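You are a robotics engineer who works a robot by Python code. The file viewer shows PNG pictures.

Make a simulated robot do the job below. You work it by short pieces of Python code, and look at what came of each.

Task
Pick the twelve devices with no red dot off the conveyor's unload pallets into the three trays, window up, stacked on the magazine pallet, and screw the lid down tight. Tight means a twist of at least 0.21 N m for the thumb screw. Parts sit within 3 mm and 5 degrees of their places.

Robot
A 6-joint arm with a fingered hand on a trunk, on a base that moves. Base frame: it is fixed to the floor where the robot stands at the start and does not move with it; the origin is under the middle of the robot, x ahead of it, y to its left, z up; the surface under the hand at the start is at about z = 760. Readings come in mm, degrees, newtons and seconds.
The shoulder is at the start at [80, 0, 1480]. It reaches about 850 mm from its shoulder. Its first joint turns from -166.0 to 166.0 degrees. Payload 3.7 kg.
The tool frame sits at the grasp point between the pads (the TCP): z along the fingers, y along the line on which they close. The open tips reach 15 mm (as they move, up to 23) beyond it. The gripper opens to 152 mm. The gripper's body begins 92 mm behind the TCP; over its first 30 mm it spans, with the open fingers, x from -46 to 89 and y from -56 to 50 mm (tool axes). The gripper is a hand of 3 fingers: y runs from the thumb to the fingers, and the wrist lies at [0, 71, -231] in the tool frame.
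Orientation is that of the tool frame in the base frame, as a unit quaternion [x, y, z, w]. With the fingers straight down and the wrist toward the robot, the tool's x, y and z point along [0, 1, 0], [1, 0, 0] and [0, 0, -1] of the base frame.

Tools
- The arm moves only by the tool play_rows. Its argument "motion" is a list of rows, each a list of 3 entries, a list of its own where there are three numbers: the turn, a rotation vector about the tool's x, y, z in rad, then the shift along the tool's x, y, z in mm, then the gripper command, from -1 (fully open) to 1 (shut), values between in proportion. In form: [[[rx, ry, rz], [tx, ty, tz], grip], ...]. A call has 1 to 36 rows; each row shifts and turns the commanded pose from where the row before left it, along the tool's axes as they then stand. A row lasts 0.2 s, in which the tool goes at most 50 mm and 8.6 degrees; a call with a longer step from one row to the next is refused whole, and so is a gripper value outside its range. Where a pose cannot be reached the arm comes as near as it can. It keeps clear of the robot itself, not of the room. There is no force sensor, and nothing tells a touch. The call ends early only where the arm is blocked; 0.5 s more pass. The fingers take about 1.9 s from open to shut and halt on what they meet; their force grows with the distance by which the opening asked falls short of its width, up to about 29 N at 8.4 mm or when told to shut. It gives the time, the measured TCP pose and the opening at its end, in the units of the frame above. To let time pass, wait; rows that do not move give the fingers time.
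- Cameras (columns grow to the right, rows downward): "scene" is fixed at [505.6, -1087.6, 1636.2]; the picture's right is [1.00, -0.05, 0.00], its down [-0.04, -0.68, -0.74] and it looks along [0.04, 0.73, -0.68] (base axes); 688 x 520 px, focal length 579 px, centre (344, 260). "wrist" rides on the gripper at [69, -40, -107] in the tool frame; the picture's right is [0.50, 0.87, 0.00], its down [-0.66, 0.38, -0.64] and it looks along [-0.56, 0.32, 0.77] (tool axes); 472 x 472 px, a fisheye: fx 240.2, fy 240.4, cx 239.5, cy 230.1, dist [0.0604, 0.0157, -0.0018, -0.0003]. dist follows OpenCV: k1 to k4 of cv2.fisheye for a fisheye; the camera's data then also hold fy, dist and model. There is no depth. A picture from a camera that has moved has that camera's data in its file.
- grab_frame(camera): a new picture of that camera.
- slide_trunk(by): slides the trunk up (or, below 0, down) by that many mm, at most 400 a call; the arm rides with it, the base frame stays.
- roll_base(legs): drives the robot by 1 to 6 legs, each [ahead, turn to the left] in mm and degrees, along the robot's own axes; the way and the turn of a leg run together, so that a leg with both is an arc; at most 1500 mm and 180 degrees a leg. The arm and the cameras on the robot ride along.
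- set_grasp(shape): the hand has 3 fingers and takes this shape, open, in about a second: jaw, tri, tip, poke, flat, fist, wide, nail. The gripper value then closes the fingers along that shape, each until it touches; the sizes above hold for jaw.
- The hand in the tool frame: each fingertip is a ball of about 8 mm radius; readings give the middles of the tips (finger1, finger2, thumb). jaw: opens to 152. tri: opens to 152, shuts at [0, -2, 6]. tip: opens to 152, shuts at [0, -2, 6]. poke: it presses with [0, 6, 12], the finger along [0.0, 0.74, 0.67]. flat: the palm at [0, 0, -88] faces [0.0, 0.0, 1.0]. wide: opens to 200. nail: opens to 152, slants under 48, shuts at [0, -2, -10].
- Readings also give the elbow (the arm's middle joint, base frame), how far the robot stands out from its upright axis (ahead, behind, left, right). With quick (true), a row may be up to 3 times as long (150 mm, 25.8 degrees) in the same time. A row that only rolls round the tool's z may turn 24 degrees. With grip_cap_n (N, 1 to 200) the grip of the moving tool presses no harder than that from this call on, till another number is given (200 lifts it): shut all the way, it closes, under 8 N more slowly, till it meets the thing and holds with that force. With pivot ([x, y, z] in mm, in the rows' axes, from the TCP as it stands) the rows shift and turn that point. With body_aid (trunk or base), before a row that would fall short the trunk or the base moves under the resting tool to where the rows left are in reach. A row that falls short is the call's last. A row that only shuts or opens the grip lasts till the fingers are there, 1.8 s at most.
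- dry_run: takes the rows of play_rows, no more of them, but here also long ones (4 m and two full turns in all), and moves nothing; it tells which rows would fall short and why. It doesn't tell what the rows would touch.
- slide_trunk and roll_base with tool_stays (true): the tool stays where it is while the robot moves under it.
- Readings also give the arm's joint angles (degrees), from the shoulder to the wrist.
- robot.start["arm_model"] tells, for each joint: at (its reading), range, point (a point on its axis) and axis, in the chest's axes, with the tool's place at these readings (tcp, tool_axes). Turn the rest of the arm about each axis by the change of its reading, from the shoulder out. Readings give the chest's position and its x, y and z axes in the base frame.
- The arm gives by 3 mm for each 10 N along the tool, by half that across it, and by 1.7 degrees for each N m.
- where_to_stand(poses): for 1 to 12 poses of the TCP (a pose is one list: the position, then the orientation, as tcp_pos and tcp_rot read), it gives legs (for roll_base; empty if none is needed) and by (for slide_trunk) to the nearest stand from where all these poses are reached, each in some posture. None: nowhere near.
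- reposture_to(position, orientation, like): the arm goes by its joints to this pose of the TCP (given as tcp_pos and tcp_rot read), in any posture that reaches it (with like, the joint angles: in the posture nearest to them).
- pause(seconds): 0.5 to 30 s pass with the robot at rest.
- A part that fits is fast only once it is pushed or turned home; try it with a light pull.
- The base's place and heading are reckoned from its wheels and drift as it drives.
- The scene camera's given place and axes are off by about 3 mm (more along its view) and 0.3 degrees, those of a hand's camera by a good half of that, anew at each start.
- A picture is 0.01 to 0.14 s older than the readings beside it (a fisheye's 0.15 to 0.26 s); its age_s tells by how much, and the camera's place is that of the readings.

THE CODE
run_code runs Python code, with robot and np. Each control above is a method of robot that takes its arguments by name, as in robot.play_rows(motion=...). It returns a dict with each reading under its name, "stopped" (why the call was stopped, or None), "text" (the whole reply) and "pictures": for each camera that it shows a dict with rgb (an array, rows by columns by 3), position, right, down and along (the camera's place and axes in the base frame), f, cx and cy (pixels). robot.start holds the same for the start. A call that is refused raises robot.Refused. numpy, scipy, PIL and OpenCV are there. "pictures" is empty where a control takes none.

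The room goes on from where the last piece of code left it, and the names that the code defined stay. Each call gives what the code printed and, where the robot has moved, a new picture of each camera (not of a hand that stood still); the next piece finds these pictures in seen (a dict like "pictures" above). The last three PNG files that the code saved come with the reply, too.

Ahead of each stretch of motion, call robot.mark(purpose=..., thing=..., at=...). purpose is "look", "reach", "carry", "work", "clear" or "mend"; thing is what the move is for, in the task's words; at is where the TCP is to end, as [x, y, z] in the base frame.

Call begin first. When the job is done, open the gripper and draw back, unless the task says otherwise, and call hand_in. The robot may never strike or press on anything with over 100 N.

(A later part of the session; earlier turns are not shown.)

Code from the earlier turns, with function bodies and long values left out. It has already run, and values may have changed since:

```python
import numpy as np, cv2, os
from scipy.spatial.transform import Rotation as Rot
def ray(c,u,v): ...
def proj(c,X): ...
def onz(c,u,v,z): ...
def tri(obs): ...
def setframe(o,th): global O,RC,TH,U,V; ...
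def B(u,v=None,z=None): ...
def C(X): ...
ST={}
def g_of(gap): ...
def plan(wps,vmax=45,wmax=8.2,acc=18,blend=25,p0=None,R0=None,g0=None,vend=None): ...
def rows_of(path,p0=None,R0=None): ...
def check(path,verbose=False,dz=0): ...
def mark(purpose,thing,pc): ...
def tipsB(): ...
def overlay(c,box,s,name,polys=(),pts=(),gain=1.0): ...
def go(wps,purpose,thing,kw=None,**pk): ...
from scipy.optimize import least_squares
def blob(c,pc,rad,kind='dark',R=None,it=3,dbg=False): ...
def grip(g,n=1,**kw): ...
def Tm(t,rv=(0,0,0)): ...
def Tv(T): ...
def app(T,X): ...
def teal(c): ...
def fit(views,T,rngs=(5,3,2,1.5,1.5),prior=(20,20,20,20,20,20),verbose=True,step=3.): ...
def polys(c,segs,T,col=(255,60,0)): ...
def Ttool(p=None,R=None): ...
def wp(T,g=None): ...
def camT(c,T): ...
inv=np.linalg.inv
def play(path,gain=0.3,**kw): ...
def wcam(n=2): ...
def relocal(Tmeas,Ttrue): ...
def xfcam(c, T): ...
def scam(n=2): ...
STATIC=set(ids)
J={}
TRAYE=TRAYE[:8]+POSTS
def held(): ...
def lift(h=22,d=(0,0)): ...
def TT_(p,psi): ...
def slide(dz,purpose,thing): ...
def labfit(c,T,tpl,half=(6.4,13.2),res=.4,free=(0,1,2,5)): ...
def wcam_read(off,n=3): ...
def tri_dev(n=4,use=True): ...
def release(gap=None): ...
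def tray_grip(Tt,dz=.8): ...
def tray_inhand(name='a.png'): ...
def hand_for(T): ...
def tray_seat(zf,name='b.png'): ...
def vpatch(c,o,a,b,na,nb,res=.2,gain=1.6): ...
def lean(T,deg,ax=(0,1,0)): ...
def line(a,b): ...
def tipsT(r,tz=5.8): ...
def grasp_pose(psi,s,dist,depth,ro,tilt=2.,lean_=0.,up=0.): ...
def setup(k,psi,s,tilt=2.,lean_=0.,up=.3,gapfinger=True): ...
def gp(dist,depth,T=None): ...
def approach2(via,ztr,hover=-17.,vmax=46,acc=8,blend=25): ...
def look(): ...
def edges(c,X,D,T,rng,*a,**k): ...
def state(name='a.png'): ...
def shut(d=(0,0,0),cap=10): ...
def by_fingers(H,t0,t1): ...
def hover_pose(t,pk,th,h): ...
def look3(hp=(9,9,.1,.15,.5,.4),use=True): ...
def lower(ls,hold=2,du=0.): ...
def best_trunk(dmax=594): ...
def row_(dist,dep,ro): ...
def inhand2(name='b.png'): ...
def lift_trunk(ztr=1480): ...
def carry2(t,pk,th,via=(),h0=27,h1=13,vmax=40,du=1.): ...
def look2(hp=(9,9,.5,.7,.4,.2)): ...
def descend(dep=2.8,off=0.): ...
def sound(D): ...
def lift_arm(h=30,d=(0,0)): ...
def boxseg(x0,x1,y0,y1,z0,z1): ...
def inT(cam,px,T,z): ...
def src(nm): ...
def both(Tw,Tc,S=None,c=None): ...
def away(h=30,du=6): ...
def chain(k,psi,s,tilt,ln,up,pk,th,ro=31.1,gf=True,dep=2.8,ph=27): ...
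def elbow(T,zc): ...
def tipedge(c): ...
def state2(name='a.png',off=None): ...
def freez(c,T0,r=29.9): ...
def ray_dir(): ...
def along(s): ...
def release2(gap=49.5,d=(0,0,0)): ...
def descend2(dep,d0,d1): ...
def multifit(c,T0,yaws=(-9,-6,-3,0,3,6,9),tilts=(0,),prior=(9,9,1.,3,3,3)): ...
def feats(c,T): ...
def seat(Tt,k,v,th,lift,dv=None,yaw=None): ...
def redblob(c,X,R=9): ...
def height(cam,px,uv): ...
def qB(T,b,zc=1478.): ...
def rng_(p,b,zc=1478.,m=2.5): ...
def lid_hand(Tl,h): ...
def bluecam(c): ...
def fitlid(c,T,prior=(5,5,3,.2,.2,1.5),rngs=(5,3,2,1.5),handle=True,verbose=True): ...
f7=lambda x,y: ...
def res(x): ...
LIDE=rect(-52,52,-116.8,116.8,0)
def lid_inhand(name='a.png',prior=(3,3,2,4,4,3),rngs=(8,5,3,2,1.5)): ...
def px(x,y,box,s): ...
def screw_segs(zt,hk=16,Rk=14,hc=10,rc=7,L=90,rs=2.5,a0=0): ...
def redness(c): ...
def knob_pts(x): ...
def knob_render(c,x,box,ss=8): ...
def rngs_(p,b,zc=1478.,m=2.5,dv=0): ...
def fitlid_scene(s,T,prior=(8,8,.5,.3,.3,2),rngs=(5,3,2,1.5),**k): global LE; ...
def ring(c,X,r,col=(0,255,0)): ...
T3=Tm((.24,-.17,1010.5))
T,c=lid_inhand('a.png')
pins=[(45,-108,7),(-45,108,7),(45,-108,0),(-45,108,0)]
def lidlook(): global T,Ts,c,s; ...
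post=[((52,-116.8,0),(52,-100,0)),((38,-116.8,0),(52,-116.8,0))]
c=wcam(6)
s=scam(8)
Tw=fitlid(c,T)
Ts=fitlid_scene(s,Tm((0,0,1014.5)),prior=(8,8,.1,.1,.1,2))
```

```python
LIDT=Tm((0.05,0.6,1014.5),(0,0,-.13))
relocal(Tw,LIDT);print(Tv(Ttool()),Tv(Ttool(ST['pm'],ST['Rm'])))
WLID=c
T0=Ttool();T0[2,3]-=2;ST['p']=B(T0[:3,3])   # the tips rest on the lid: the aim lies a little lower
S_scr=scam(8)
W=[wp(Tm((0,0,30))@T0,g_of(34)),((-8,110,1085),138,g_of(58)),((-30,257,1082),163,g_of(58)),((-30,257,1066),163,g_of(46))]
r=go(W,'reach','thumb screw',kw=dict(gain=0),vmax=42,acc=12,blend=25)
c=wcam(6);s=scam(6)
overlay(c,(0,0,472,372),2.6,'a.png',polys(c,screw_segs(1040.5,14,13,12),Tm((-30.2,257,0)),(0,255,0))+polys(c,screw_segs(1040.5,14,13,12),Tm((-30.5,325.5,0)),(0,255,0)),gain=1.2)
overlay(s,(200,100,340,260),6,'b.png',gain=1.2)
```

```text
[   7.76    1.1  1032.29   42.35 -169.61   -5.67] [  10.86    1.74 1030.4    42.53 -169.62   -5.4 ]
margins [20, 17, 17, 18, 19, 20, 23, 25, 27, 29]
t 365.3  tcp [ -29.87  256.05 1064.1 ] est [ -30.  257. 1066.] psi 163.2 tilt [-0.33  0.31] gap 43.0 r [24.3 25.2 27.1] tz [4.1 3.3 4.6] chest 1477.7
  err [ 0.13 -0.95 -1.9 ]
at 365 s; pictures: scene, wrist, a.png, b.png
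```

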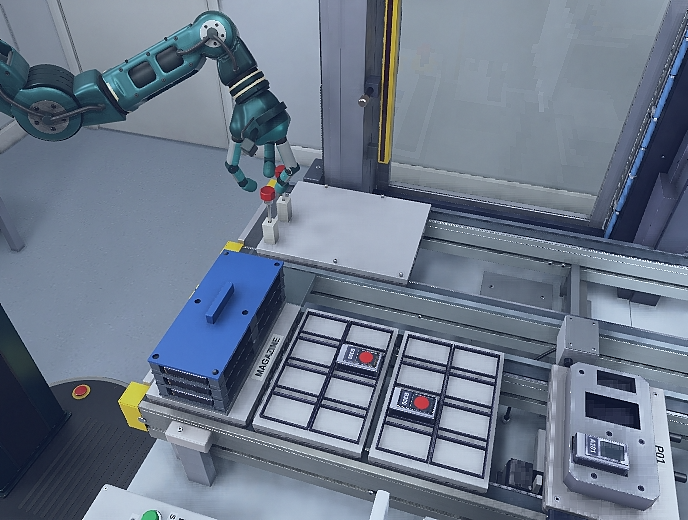

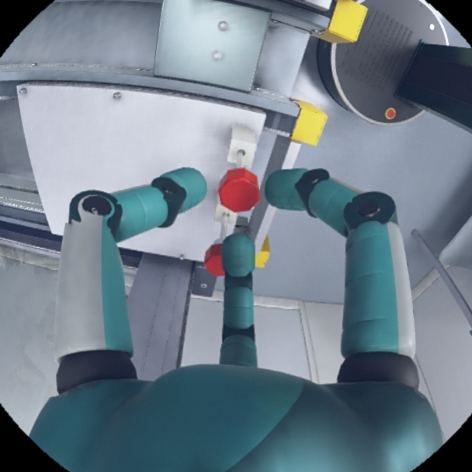

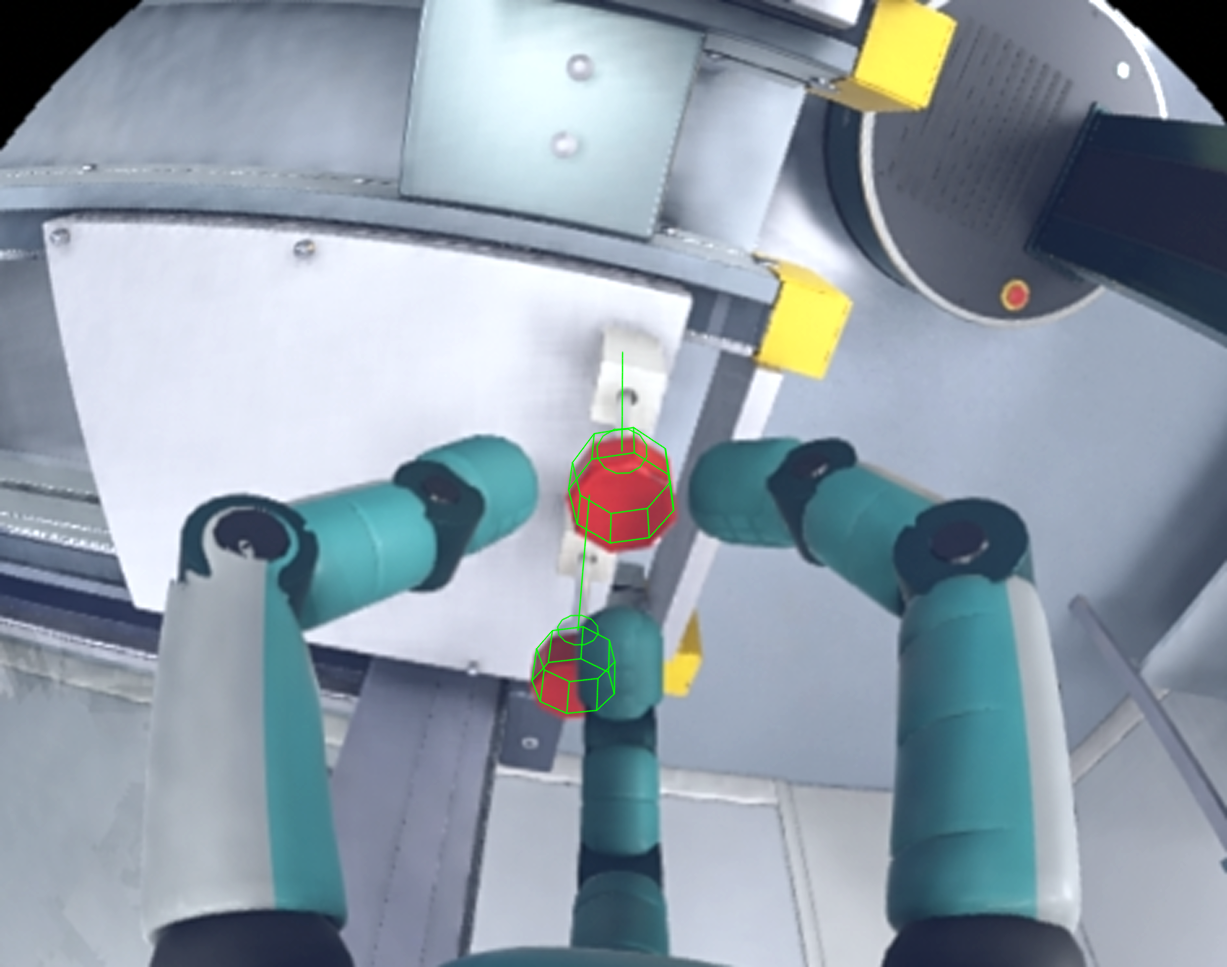

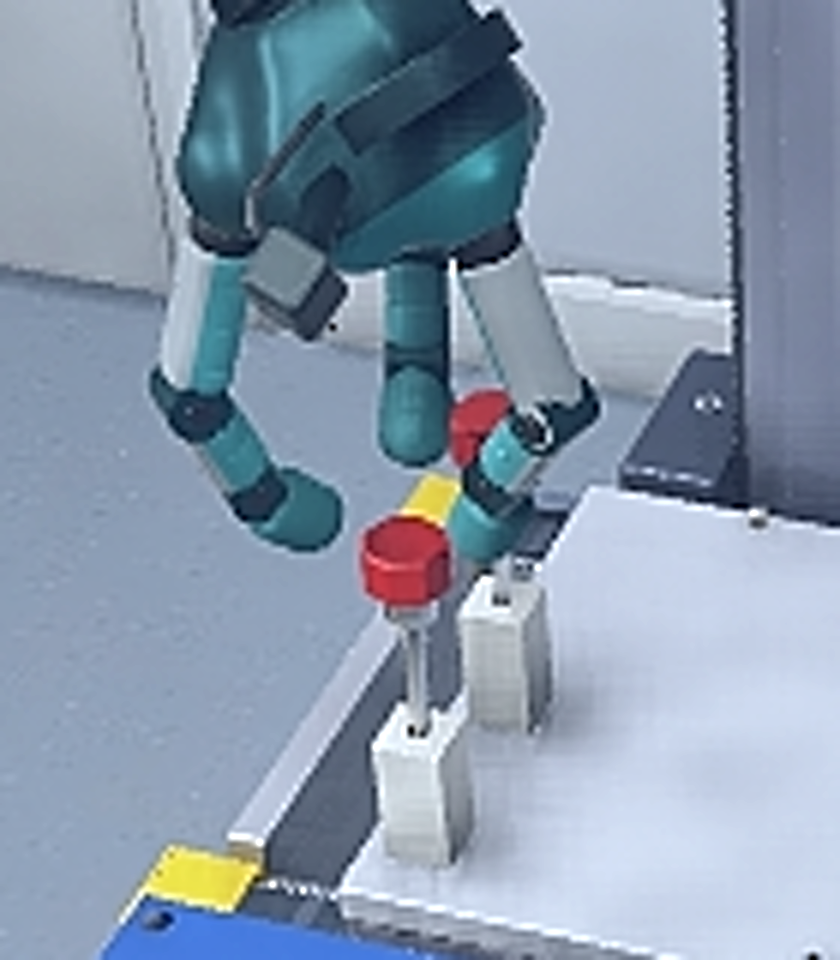

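```python
def knobmask(cam,box,hi=None):
    r=redness(cam)[box[1]:box[3],box[0]:box[2]]
    loc=cv2.dilate(cv2.medianBlur(r.astype(np.float32),3),np.ones((5,5),np.uint8));lo=cv2.erode(cv2.medianBlur(r.astype(np.float32),3),np.ones((5,5),np.uint8))
    m=np.clip((r-lo)/np.maximum(loc-lo,1),0,1);m[loc<25]=0;m[lo>20]=1
    return m
def fitknob(views,x0,free,prior=None,verbose=True):
    x0=np.array(x0,float);V=[]
    for cam,wt in views:
        p=proj(cam,B(knob_pts(x0)));box=np.r_[np.floor(p.min(0))-7,np.ceil(p.max(0))+8].astype(int)
        ok=np.ones((box[3]-box[1],box[2]-box[0]))
        if wt<0: ok=1.-cv2.dilate(teal(cam).astype(np.uint8),np.ones((5,5),np.uint8))[box[1]:box[3],box[0]:box[2]]
        V.append((cam,box,cv2.GaussianBlur(knobmask(cam,box).astype(np.float32),(0,0),.4),ok*abs(wt)))
    def full(y):x=x0.copy();x[free]+=y;return x
    def res(y):
        x=full(y);R=[((knob_render(cam,x,box)-m)*ok).ravel() for cam,box,m,ok in V]
        if prior is not None:R.append(y/np.array(prior))
        return np.concatenate(R)
    def jac(y):
        h=[.15 if i<5 else 1. for i in free];return np.array([(res(y+h[k]*np.eye(len(y))[k])-res(y-h[k]*np.eye(len(y))[k]))/(2*h[k]) for k in range(len(y))]).T
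    so=least_squares(res,np.zeros(len(free)),jac,max_nfev=25);x=full(so.x)
    if verbose:print('  knob',x.round(2),'cost %.2f'%so.cost)
    return x
best=None
hs=C(onz(s,*px(418,729,(200,100),6),970.5));hw=C(onz(c,*px(628,397,(0,0),2.6),970.5));print('holder hole scene',hs,'wrist',hw)
for a0 in(-6,9,24):x=fitknob([(c,1),(S_scr,2)],[-30.2,257,1040.5,13,14,a0],[0,1,2,3,4,5])
x=fitknob([(c,1),(S_scr,2)],[-30.2,258,1040.5,13,14,-6],[0,1,2,3,4,5])
segs=screw_segs(x[2],x[4],x[3],12,a0=x[5])
overlay(c,(205,130,275,225),10,'a.png',polys(c,segs,Tm((x[0],x[1],0)),(0,255,0)),gain=1.1)
overlay(S_scr,(245,160,305,250),10,'b.png',polys(S_scr,segs,Tm((x[0],x[1],0)),(0,255,0)),gain=1.1)
```

```text
holder hole scene [-31.23 254.71 970.5 ] wrist [-32.55 257.97 970.5 ]
  knob [ -31.96  261.82 1036.35   13.67   14.1     1.42] cost 41.32
  knob [ -31.95  261.8  1036.37   13.67   14.1     1.51] cost 48.18
  knob [ -31.97  261.84 1036.35   13.65   14.16    1.67] cost 48.19
  knob [ -31.96  261.81 1036.35   13.67   14.09    1.37] cost 48.19
at 365 s; pictures: a.png, b.png
```

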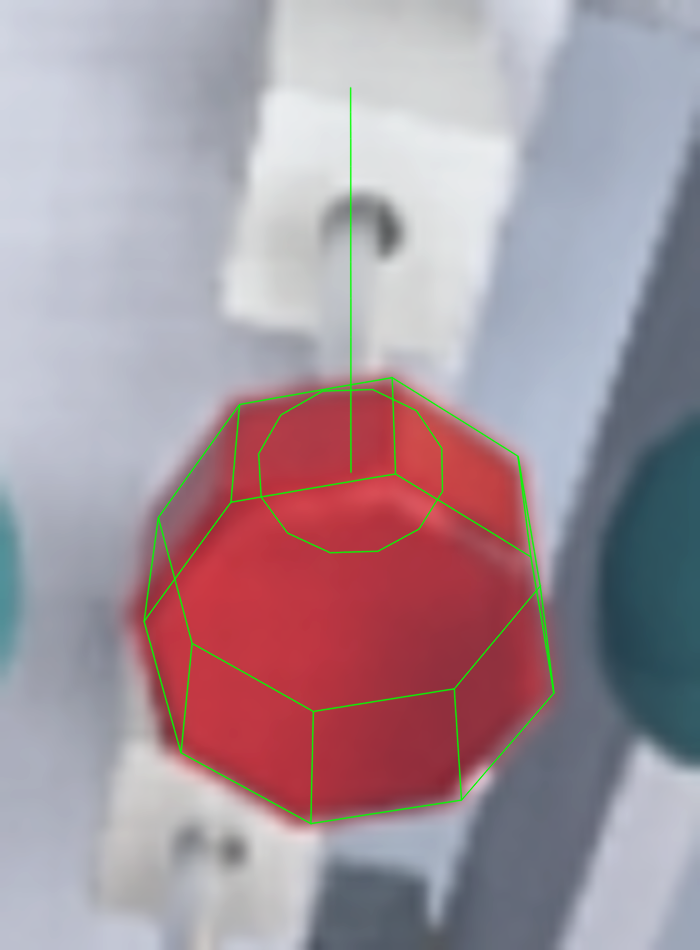

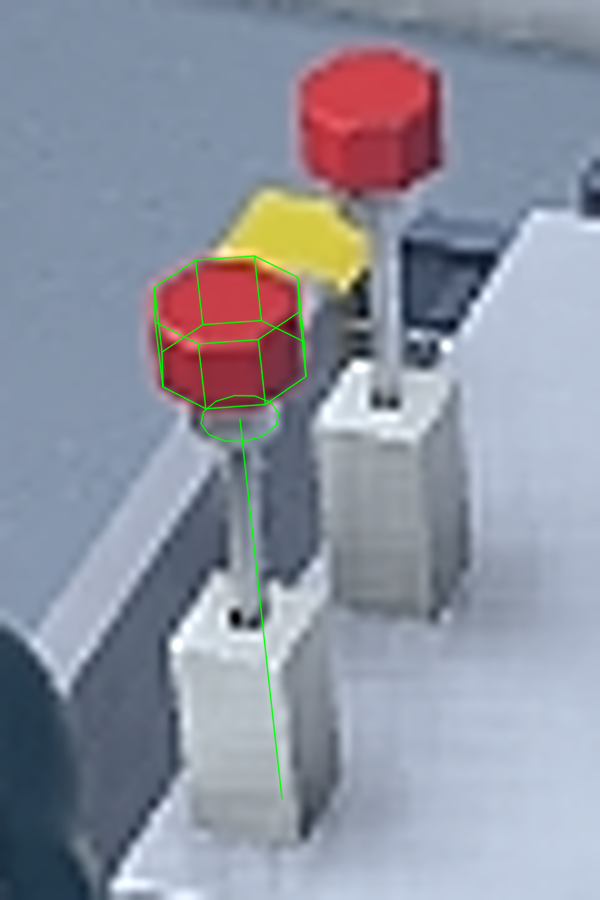

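```python
WS1a=c
r=go([((-31.5,260,1052),163,None),((-31.7,260.3,1040),163,None)],'reach','thumb screw',kw=dict(gain=0),vmax=12,acc=5,blend=6)
c=wcam(6);WS1b=c;s=scam(6)
x=fitknob([(c,1),(WS1a,1)],[-31.7,260.3,1038.5,13.4,14,1.5],[0,1,2,3,4,5])
segs=screw_segs(x[2],x[4],x[3],12,a0=x[5])
print('hole',C(onz(c,*blob(c,(-32.5,258,970.5),3.2,'dark',R=6),970.5)),'tips',np.array([C(t) for t in tipsB()]).round(1))
overlay(c,(150,130,330,290),6,'a.png',polys(c,segs,Tm((x[0],x[1],0)),(0,255,0)),gain=1.1)
overlay(s,(220,130,320,260),8,'b.png',gain=1.1)
```

```text
margins [29, 30, 32, 33]
t 366.5  tcp [ -32.32  259.84 1037.4 ] est [ -31.7  260.3 1040. ] psi 163.1 tilt [-0.33  0.15] gap 46.6 r [31.1 30.6 30.7] tz [6.3 5.7 5.7] chest 1477.7
  err [-0.62 -0.46 -2.6 ]
  knob [ -32.03  261.48 1037.28   13.57   14.37    1.64] cost 39.39
hole [-32.7  257.05 970.5 ] tips [[ -54.5  239.1 1033.7]
 [ -38.1  290.2 1034.3]
 [  -2.2  251.8 1034.3]]
at 367 s; pictures: scene, wrist, a.png, b.png
```

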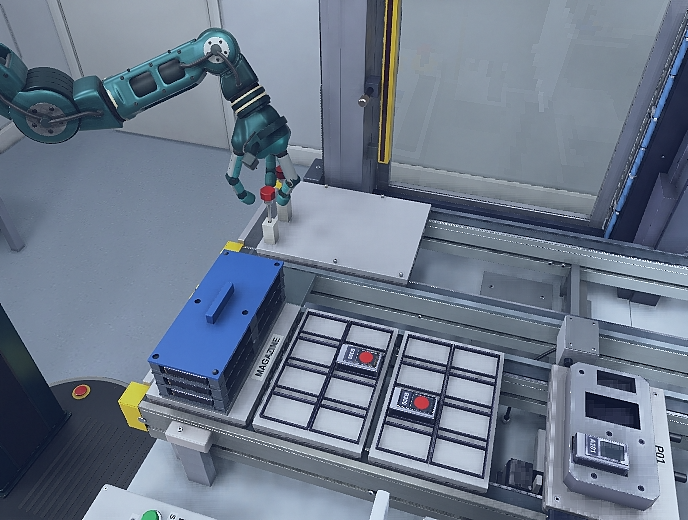

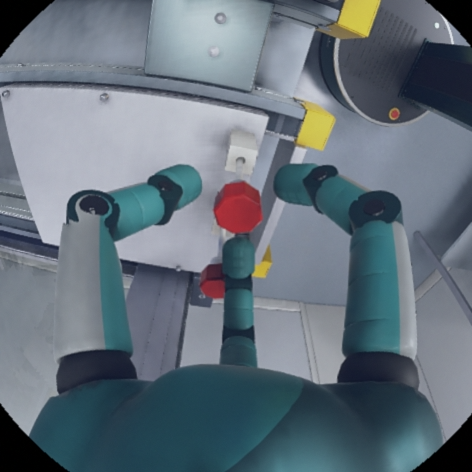

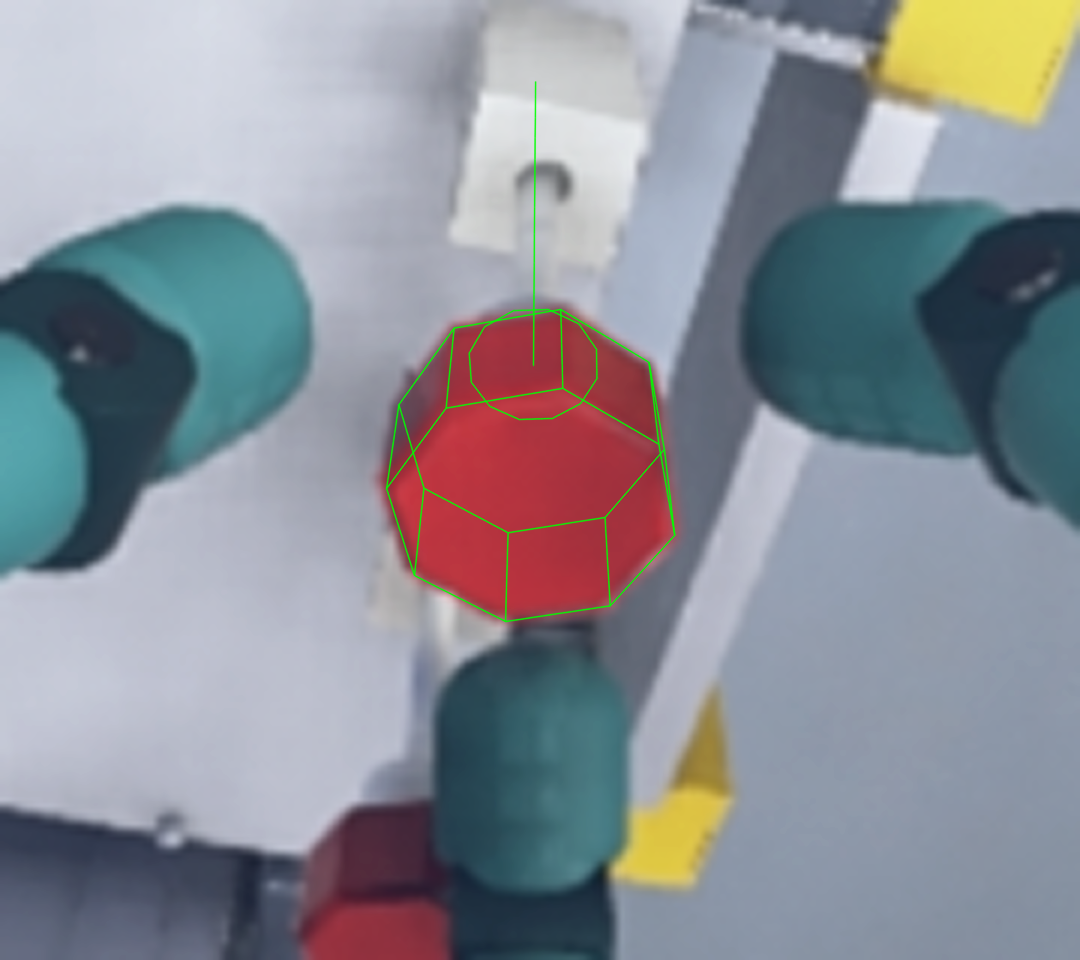

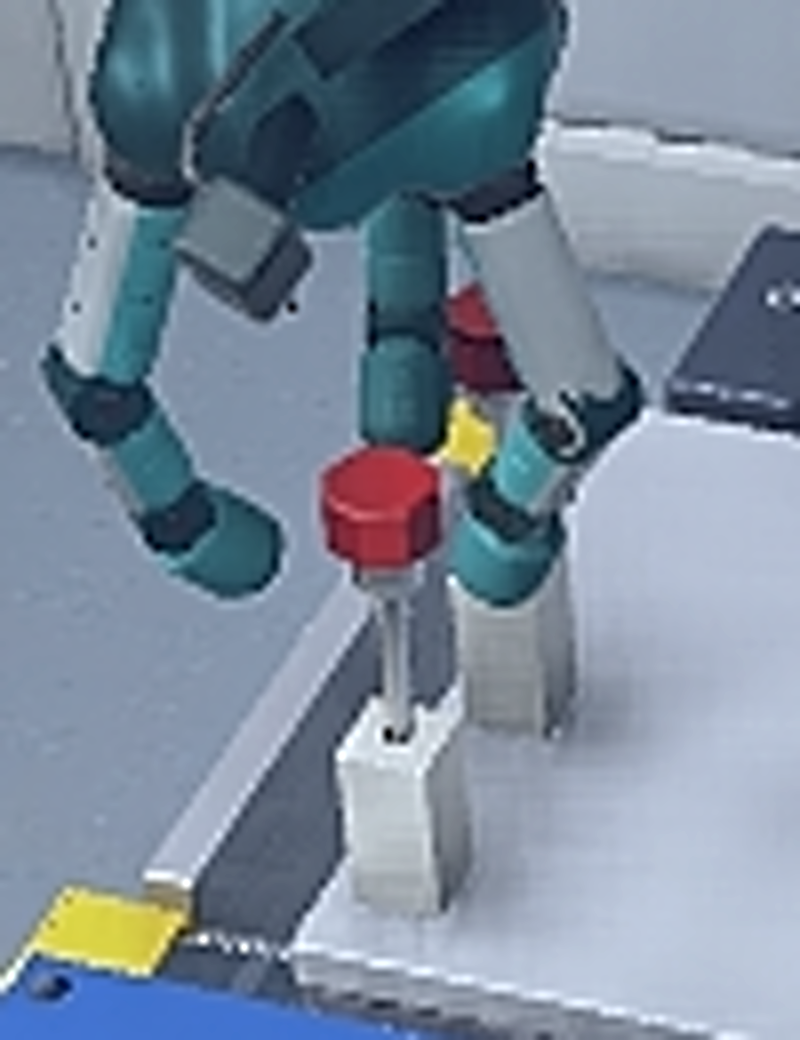

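```python
HOLD=[((-10,-10,0),(10,-10,0)),((10,-10,0),(10,10,0)),((-10,-10,0),(-10,10,0)),((-10,10,0),(-5,10,0)),((6,10,0),(10,10,0))]
Th=fit([(WS1a,HOLD),(WS1b,HOLD)],Tm((-32.7,258,970.5)),rngs=(3,2,1.5,1.5),prior=(5,5,1,.05,.05,5),step=1.5);print(Tv(Th))
overlay(c,(215,120,270,190),12,'a.png',polys(c,HOLD,Th)+[ring(c,Th[:3,3],3.3)],gain=1.0)
print(Tv(Ttool()), np.array(c['along'])@RC)
```

```text
n 43 med|r| 0.63 {0: 0.5, 1: -0.8, 2: 0.6, 3: 0.5, 4: 0.9}
  n 44 med|r| 0.25 {0: -0.3, 1: -0.0, 2: 0.0, 3: -1.0, 4: -0.2}
[-31.5  252.67 982.9   -0.     0.     0.43]
[ -31.7   260.3  1040.    107.07 -144.69   -0.  ] [-0.14  0.63 -0.77]
at 367 s; pictures: a.png
```

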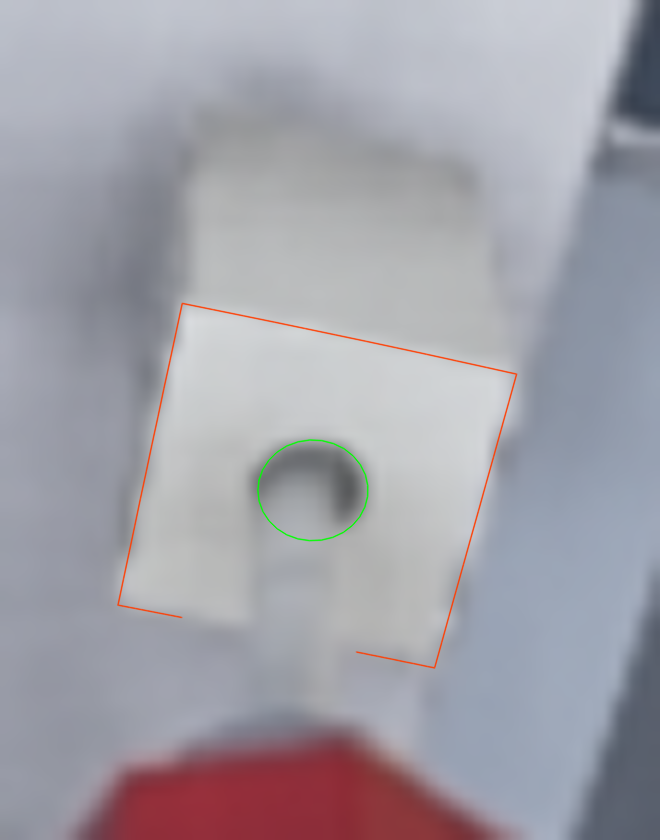

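```python
r=go([((-32.6,257.0,1037.5),163,None)],'reach','thumb screw',kw=dict(gain=0),vmax=3,acc=3)
r=grip(g_of(17),grip_cap_n=12)
c=wcam(6);s=scam(6)
x=fitknob([(c,-1)],[-32.85,258,1037.3,13.55,14.3,1.6],[0,1,5])
segs=screw_segs(x[2],x[4],x[3],12,a0=x[5])
print('tips',np.array([C(t) for t in tipsB()]).round(1))
overlay(c,(150,130,330,290),6,'a.png',polys(c,segs,Tm((x[0],x[1],0)),(0,255,0)),gain=1.1)
overlay(s,(220,130,320,260),8,'b.png',gain=1.1)
```

```text
margins [33, 33]
t 367.2  tcp [ -33.48  257.18 1034.8 ] est [ -32.6  257.  1037.5] psi 163.1 tilt [-0.33  0.32] gap 46.6 r [31.1 30.6 30.7] tz [6.3 5.7 5.7] chest 1477.7
  err [-0.88  0.18 -2.7 ]
t 368.3  tcp [ -33.52  257.59 1034.6 ] est [ -32.6  257.  1037.5] psi 163.1 tilt [-0.33  0.32] gap 26.1 r [17.7 18.9 20. ] tz [4.3 5.  5.4] chest 1477.7
  knob [ -31.51  260.53 1037.3    13.55   14.3     1.91] cost 7.31
tips [[ -45.5  244.8 1033.2]
 [ -36.2  275.6 1032.5]
 [ -13.6  250.6 1032.1]]
at 368 s; pictures: scene, wrist, a.png, b.png
```

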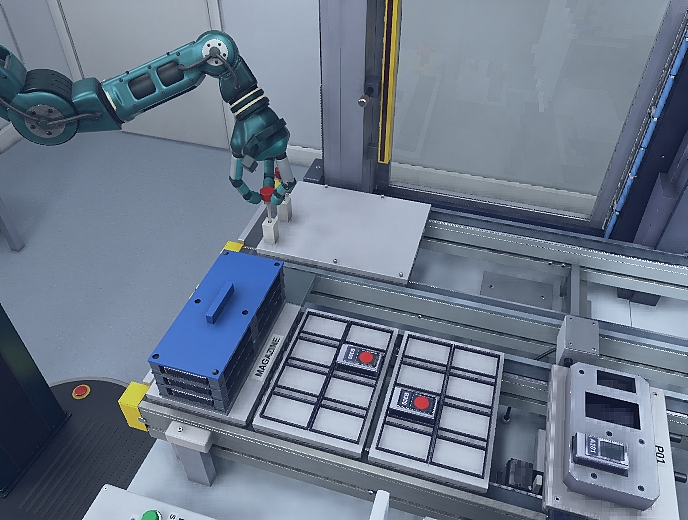

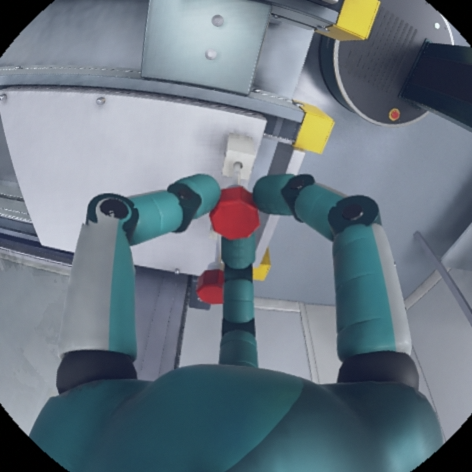

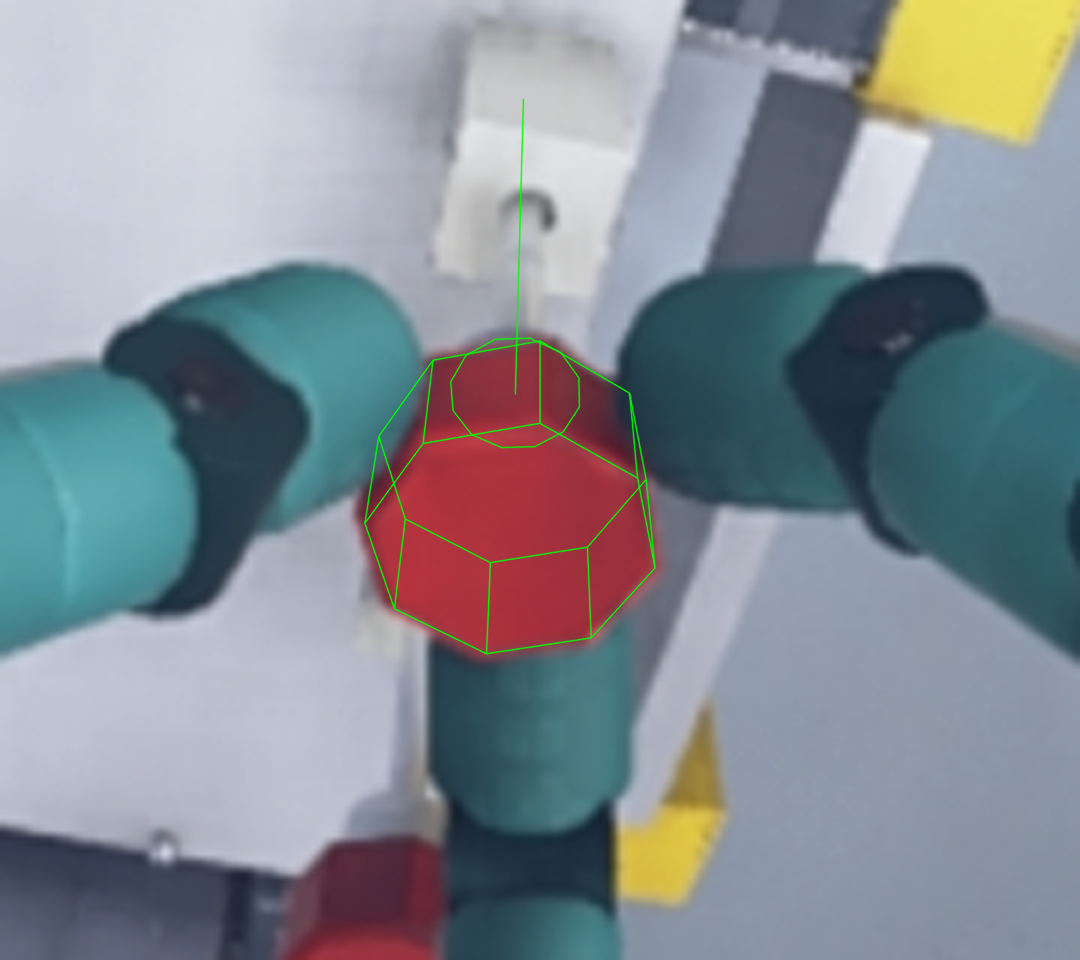

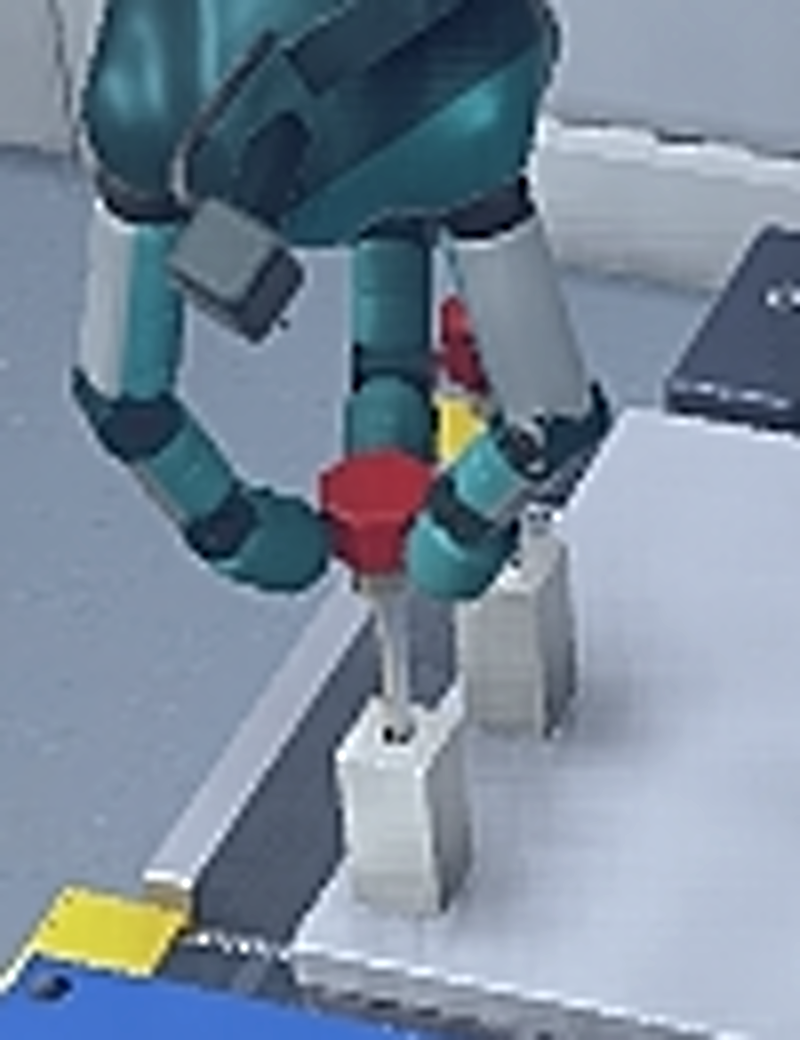

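```python
KN0=x;TK0=Ttool()
W=[((-32.6,257,1050),163,None),((-32.6,257.5,1105),163,None),((-20,215,1146),163,None),((38,-1,1146),163,None)]
p1=plan(W[:2],vmax=14,acc=5,blend=5,vend=14)
p2=plan(W[2:],vmax=40,acc=14,blend=25,p0=p1[-1][0],R0=p1[-1][1],vend=8)
path=p1+p2;print(check(path));print(robot.dry_run(motion=rows_of(path))['text'][:200])
mark('carry','thumb screw',W[-1][0]);r=play(path,gain=0)
c=wcam(8);s=scam(8)
Tw=fitlid(c,LIDT,prior=(5,5,3,.3,.3,1.5),rngs=(8,5,3,2,1.5))
overlay(c,(100,20,380,290),4,'a.png',polys(c,LIDE,Tw),gain=1.2)
overlay(s,(170,190,290,340),7,'b.png',gain=1.2)
```

```text
[32, 30, 28, 26, 24, 22, 21, 19, 17, 18, 18, 15, 12, 9, 8, 7]
every row is in reach
fingertips at the last pose, as now bent (base frame): [[383.0, -527.0, 1138.0], [402.0, -503.0, 1138.0], [415.0, -533.0, 1138.0]]
t 371.9  tcp [  39.14   -1.69 1144.2 ] est [  38.   -1. 1146.] psi 163.1 tilt [-0.16 -0.  ] gap 25.6 r [17.7 18.9 20. ] tz [4.3 5.  5.4] chest 1477.7
  err [ 1.14 -0.69 -1.8 ]
  lid n 151 med 0.12 {0: (52, 0.0), 1: (53, 0.0), 2: (33, -0.0), 3: (13, 0.2)} holes [([-38.0, 0.0], [0.0, -0.4]), ([38.0, 0.0], [0.2, -0.3]), ([45.0, -108.0], [-1.0, -0.5]), ([-45.0, -108.0], [0.5, 0.4])] -> [   1.67    2.4  1015.58    0.12   -0.2    -0.16]
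at 372 s; pictures: scene, wrist, a.png, b.png
```

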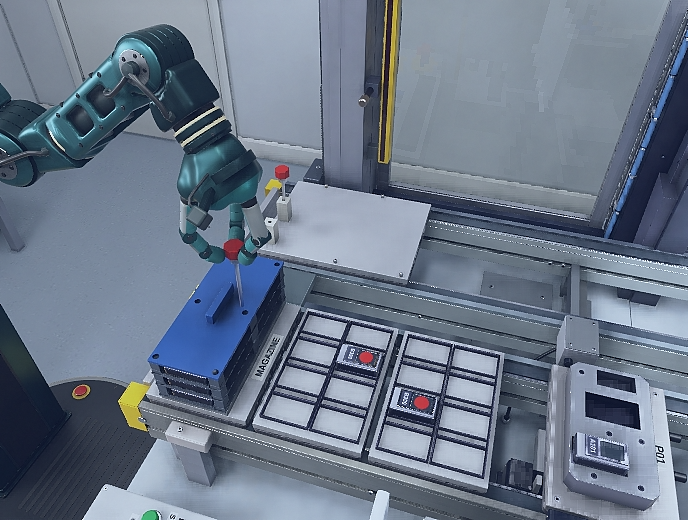

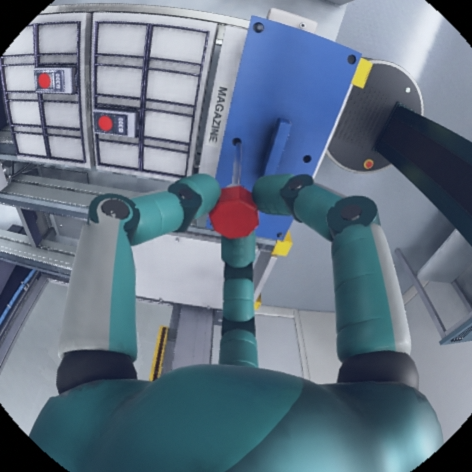

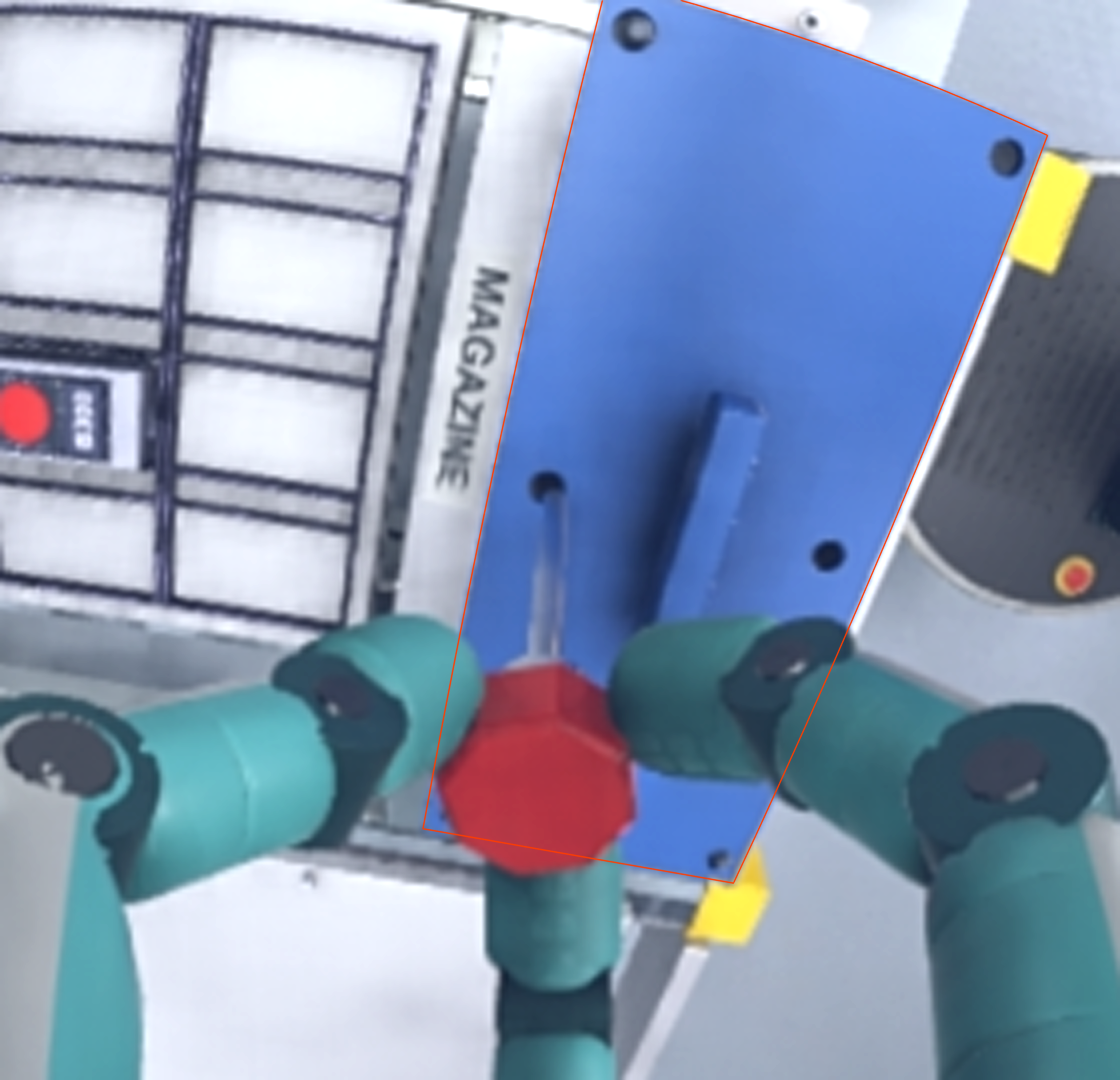

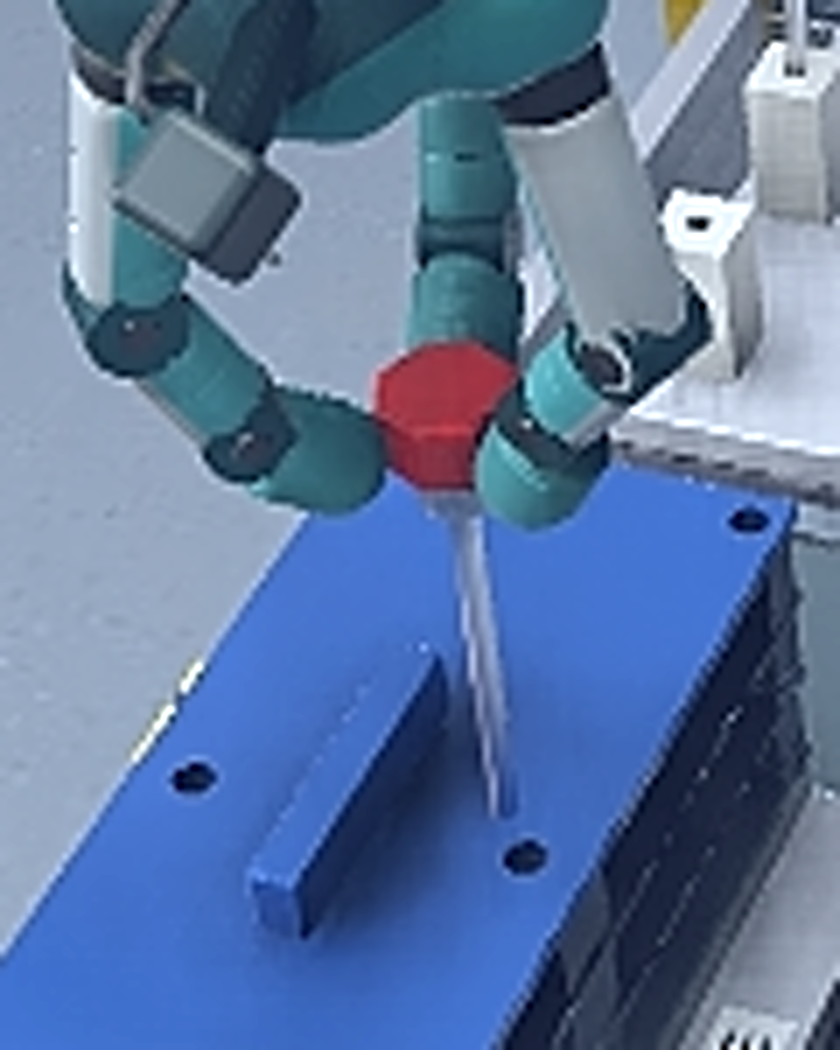

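```python
relocal(Tw,LIDT);c=camT(c,Ttool());print(Tv(Ttool()))
WS1c,SS1c=c,s
x=fitknob([(c,-1),(s,-2)],[38,0,1146,13.55,14.3,1.6],[0,1,2,5])
x1=fitknob([(c,-1)],[38,0,1146,13.55,14.3,1.6],[0,1,2,5])
x1=fitknob([(c,-1)],[38,0,1146,13.55,14.3,1.6,0,0],[0,1,2,5,6,7])
overlay(c,(222,128,252,188),16,'a.png',[ring(c,app(LIDT,(38,0,0)),4.2)],gain=1.5)
overlay(s,(226,258,256,320),16,'b.png',[ring(s,app(LIDT,(38,0,0)),4.2)],gain=1.5)
```

```text
[  36.84   -2.5  1144.79  106.96 -144.48   -0.04]
  knob [  38.68   -0.36 1145.36   13.55   14.3     2.47] cost 8.29
  knob [  38.79   -1.27 1147.03   13.55   14.3     0.69] cost 5.29
  knob [  39.05   -1.11 1147.01   13.55   14.3     1.95   -1.08    2.78] cost 5.14
at 372 s; pictures: a.png, b.png
```

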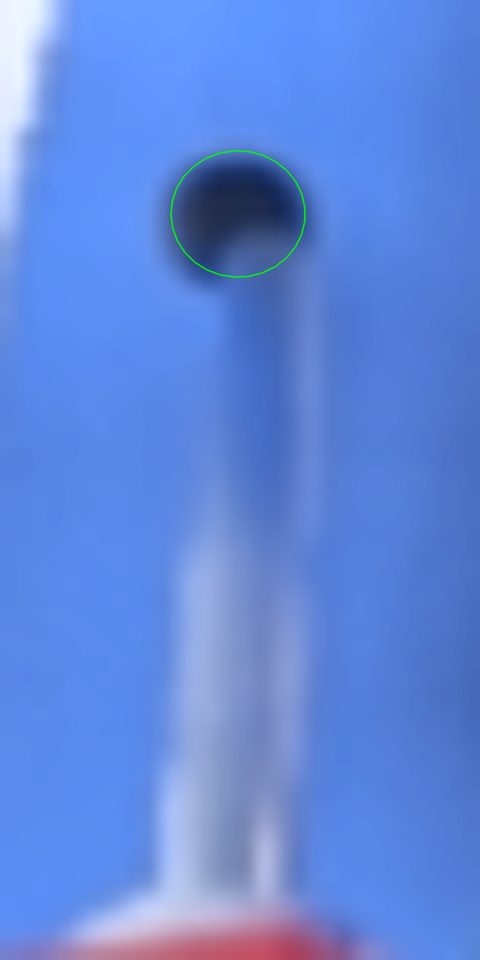

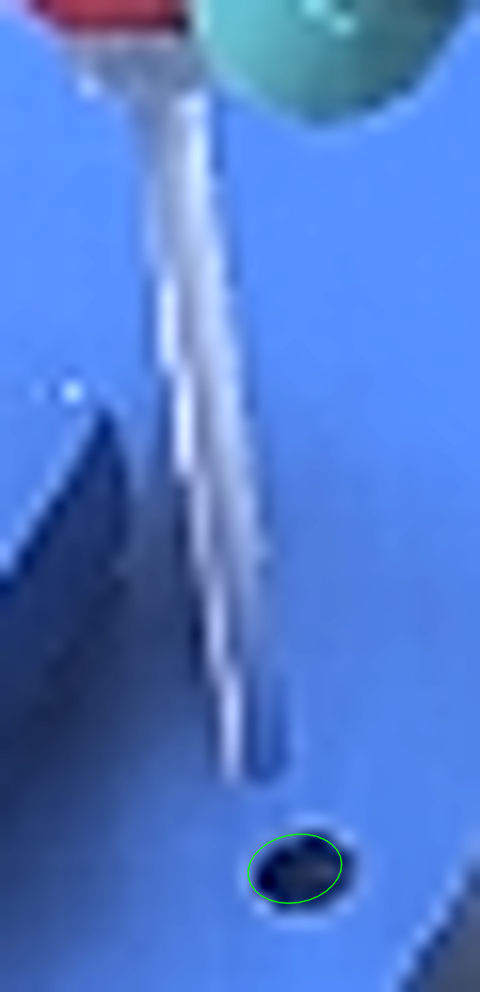

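```python
bw=(222,128);bs=(226,258)
hw=C(onz(c,*px(238,217,bw,16),1014.5));hs=C(onz(s,*px(301,872,bs,16),1014.5));print('hole',hw,hs)
X,e=tri([(c,*px(270,276,bw,16)),(s,*px(252,760,bs,16))]);print('tip',C(X),e)
for z in (1026,1028,1030,1032,1034):print(z,C(onz(c,*px(270,276,bw,16),z))-hw,C(onz(s,*px(252,760,bs,16),z))-hs)
for z in (1143,1145,1147,1149):
    xa=fitknob([(c,-1)],[38,0,z,13.55,14.3,1.6],[0,1,5],verbose=False);xb=fitknob([(s,-1)],[38,0,z,13.55,14.3,1.6],[0,1],verbose=False);print(z,xa[:2]-hw[:2],xb[:2]-hs[:2])
# shaft as two planes
def plane(cam,p,q):
    o,d1=ray(cam,*p);_,d2=ray(cam,*q);n=np.cross(d1,d2);return RC.T@(n/np.linalg.norm(n))
n1=plane(c,px(270,276,bw,16),px(228,880,bw,16));n2=plane(s,px(252,760,bs,16),px(175,130,bs,16));d=np.cross(n1,n2);print(n1,n2,d/d[2])
```

```text
hole [  37.98    0.71 1014.5 ] [  38.87    0.27 1014.5 ]
tip [  36.53   -1.15 1029.94] [0.2 0.2]
1026 [-1.91 -0.62 11.5 ] [-4.2   1.96 11.5 ]
1028 [-1.75 -1.32 13.5 ] [-3.2   0.33 13.5 ]
1030 [-1.59 -2.02 15.5 ] [-2.19 -1.31 15.5 ]
1032 [-1.43 -2.72 17.5 ] [-1.19 -2.94 17.5 ]
1034 [-1.27 -3.42 19.5 ] [-0.18 -4.57 19.5 ]
1143 [0.45 0.57] [0.16 0.37]
1145 [ 0.59 -0.73] [ 1.36 -1.53]
1147 [ 0.81 -1.97] [ 2.52 -3.44]
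1149 [ 0.97 -3.16] [ 3.7  -5.34]
[ 0.99  0.16 -0.02] [ 0.87  0.49 -0.04] [0.02 0.04 1.  ]
at 372 s; pictures: none, as the robot has not moved
```

```python
LS=115.3
def frame_axis(top,tip):
    d=np.array(top,float)-tip;d/=np.linalg.norm(d);ax=np.cross([0,0,1],d);T=np.eye(4);T[:3,:3]=Rot.from_rotvec(ax).as_matrix();T[:3,3]=top;return T
TS=frame_axis((38.6,-.1,1145.4),(36.45,-1.65,1030.1));J['HS']=inv(Ttool())@TS
def hand_scr(u,v,ztip,yaw=0):return Tm((u,v,ztip+LS),(0,0,yaw))@inv(J['HS'])
HX=(38.1,0.5)
r=go([wp(hand_scr(*HX,1024)),wp(hand_scr(*HX,1018))],'carry','thumb screw',kw=dict(gain=0),vmax=5,acc=3,blend=3)
def scrlook(hx,zoom=True):
    global c,s,Tw
    c=wcam(8);s=scam(8);Tw=fitlid(c,LIDT,prior=(5,5,3,.3,.3,1.5),rngs=(5,3,2,1.5))
    TS=Ttool()@J['HS'];x=fitknob([(c,-1)],list(TS[:3,3])+[13.55,14.3,J.get('a0',1.6)],[0,1,2,5])
    print('  knob in hand vs expected',(x[:3]-TS[:3,3]).round(2),'tip (lid frame)',app(LIDT@inv(Tw)@TS,(0,0,-LS)).round(2))
    cw=xfcam(c,LIDT@inv(Tw));TSw=LIDT@inv(Tw)@TS;sh=[((0,0,-28),(0,0,-LS))]
    for cam,nm in((cw,'a.png'),(s,'b.png')):
        p=np.round(proj(cam,B(hx[0],hx[1],1014.5))).astype(int);box=(p[0]-20,p[1]-14,p[0]+20,p[1]+36) if cam is cw else (p[0]-22,p[1]-40,p[0]+18,p[1]+10)
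        overlay(cam,box,16,nm,[ring(cam,app(LIDT,(np.sign(hx[0])*38,0,0)),4.3),ring(cam,app(TSw,(0,0,-LS)),3,(255,255,0))],gain=1.4)
scrlook(HX)
```

```text
margins [7, 7, 7, 7]
t 373.2  tcp [  38.19   -0.55 1131.2 ] est [  36.36   -1.89 1132.63] psi 163.1 tilt [0.79 0.67] gap 25.6 r [17.7 18.9 20. ] tz [4.3 5.  5.4] chest 1477.7
  err [ 1.84  1.34 -1.43]
  lid n 155 med 0.12 {0: (51, -0.0), 1: (54, 0.0), 2: (33, -0.0), 3: (17, 0.2)} holes [([-38.0, 0.0], [-0.1, -0.5]), ([38.0, 0.0], [-0.4, -0.0]), ([45.0, -108.0], [-1.0, -0.7]), ([-45.0, -108.0], [0.5, 0.3])] -> [   0.08    0.04 1014.24    0.05   -0.06   -0.21]
  knob [  38.37   -0.73 1135.     13.55   14.3     0.37] cost 6.12
  knob in hand vs expected [ 0.27 -1.23  1.7 ] tip (lid frame) [  38.07    1.12 1018.21]
at 373 s; pictures: scene, wrist, a.png, b.png
```

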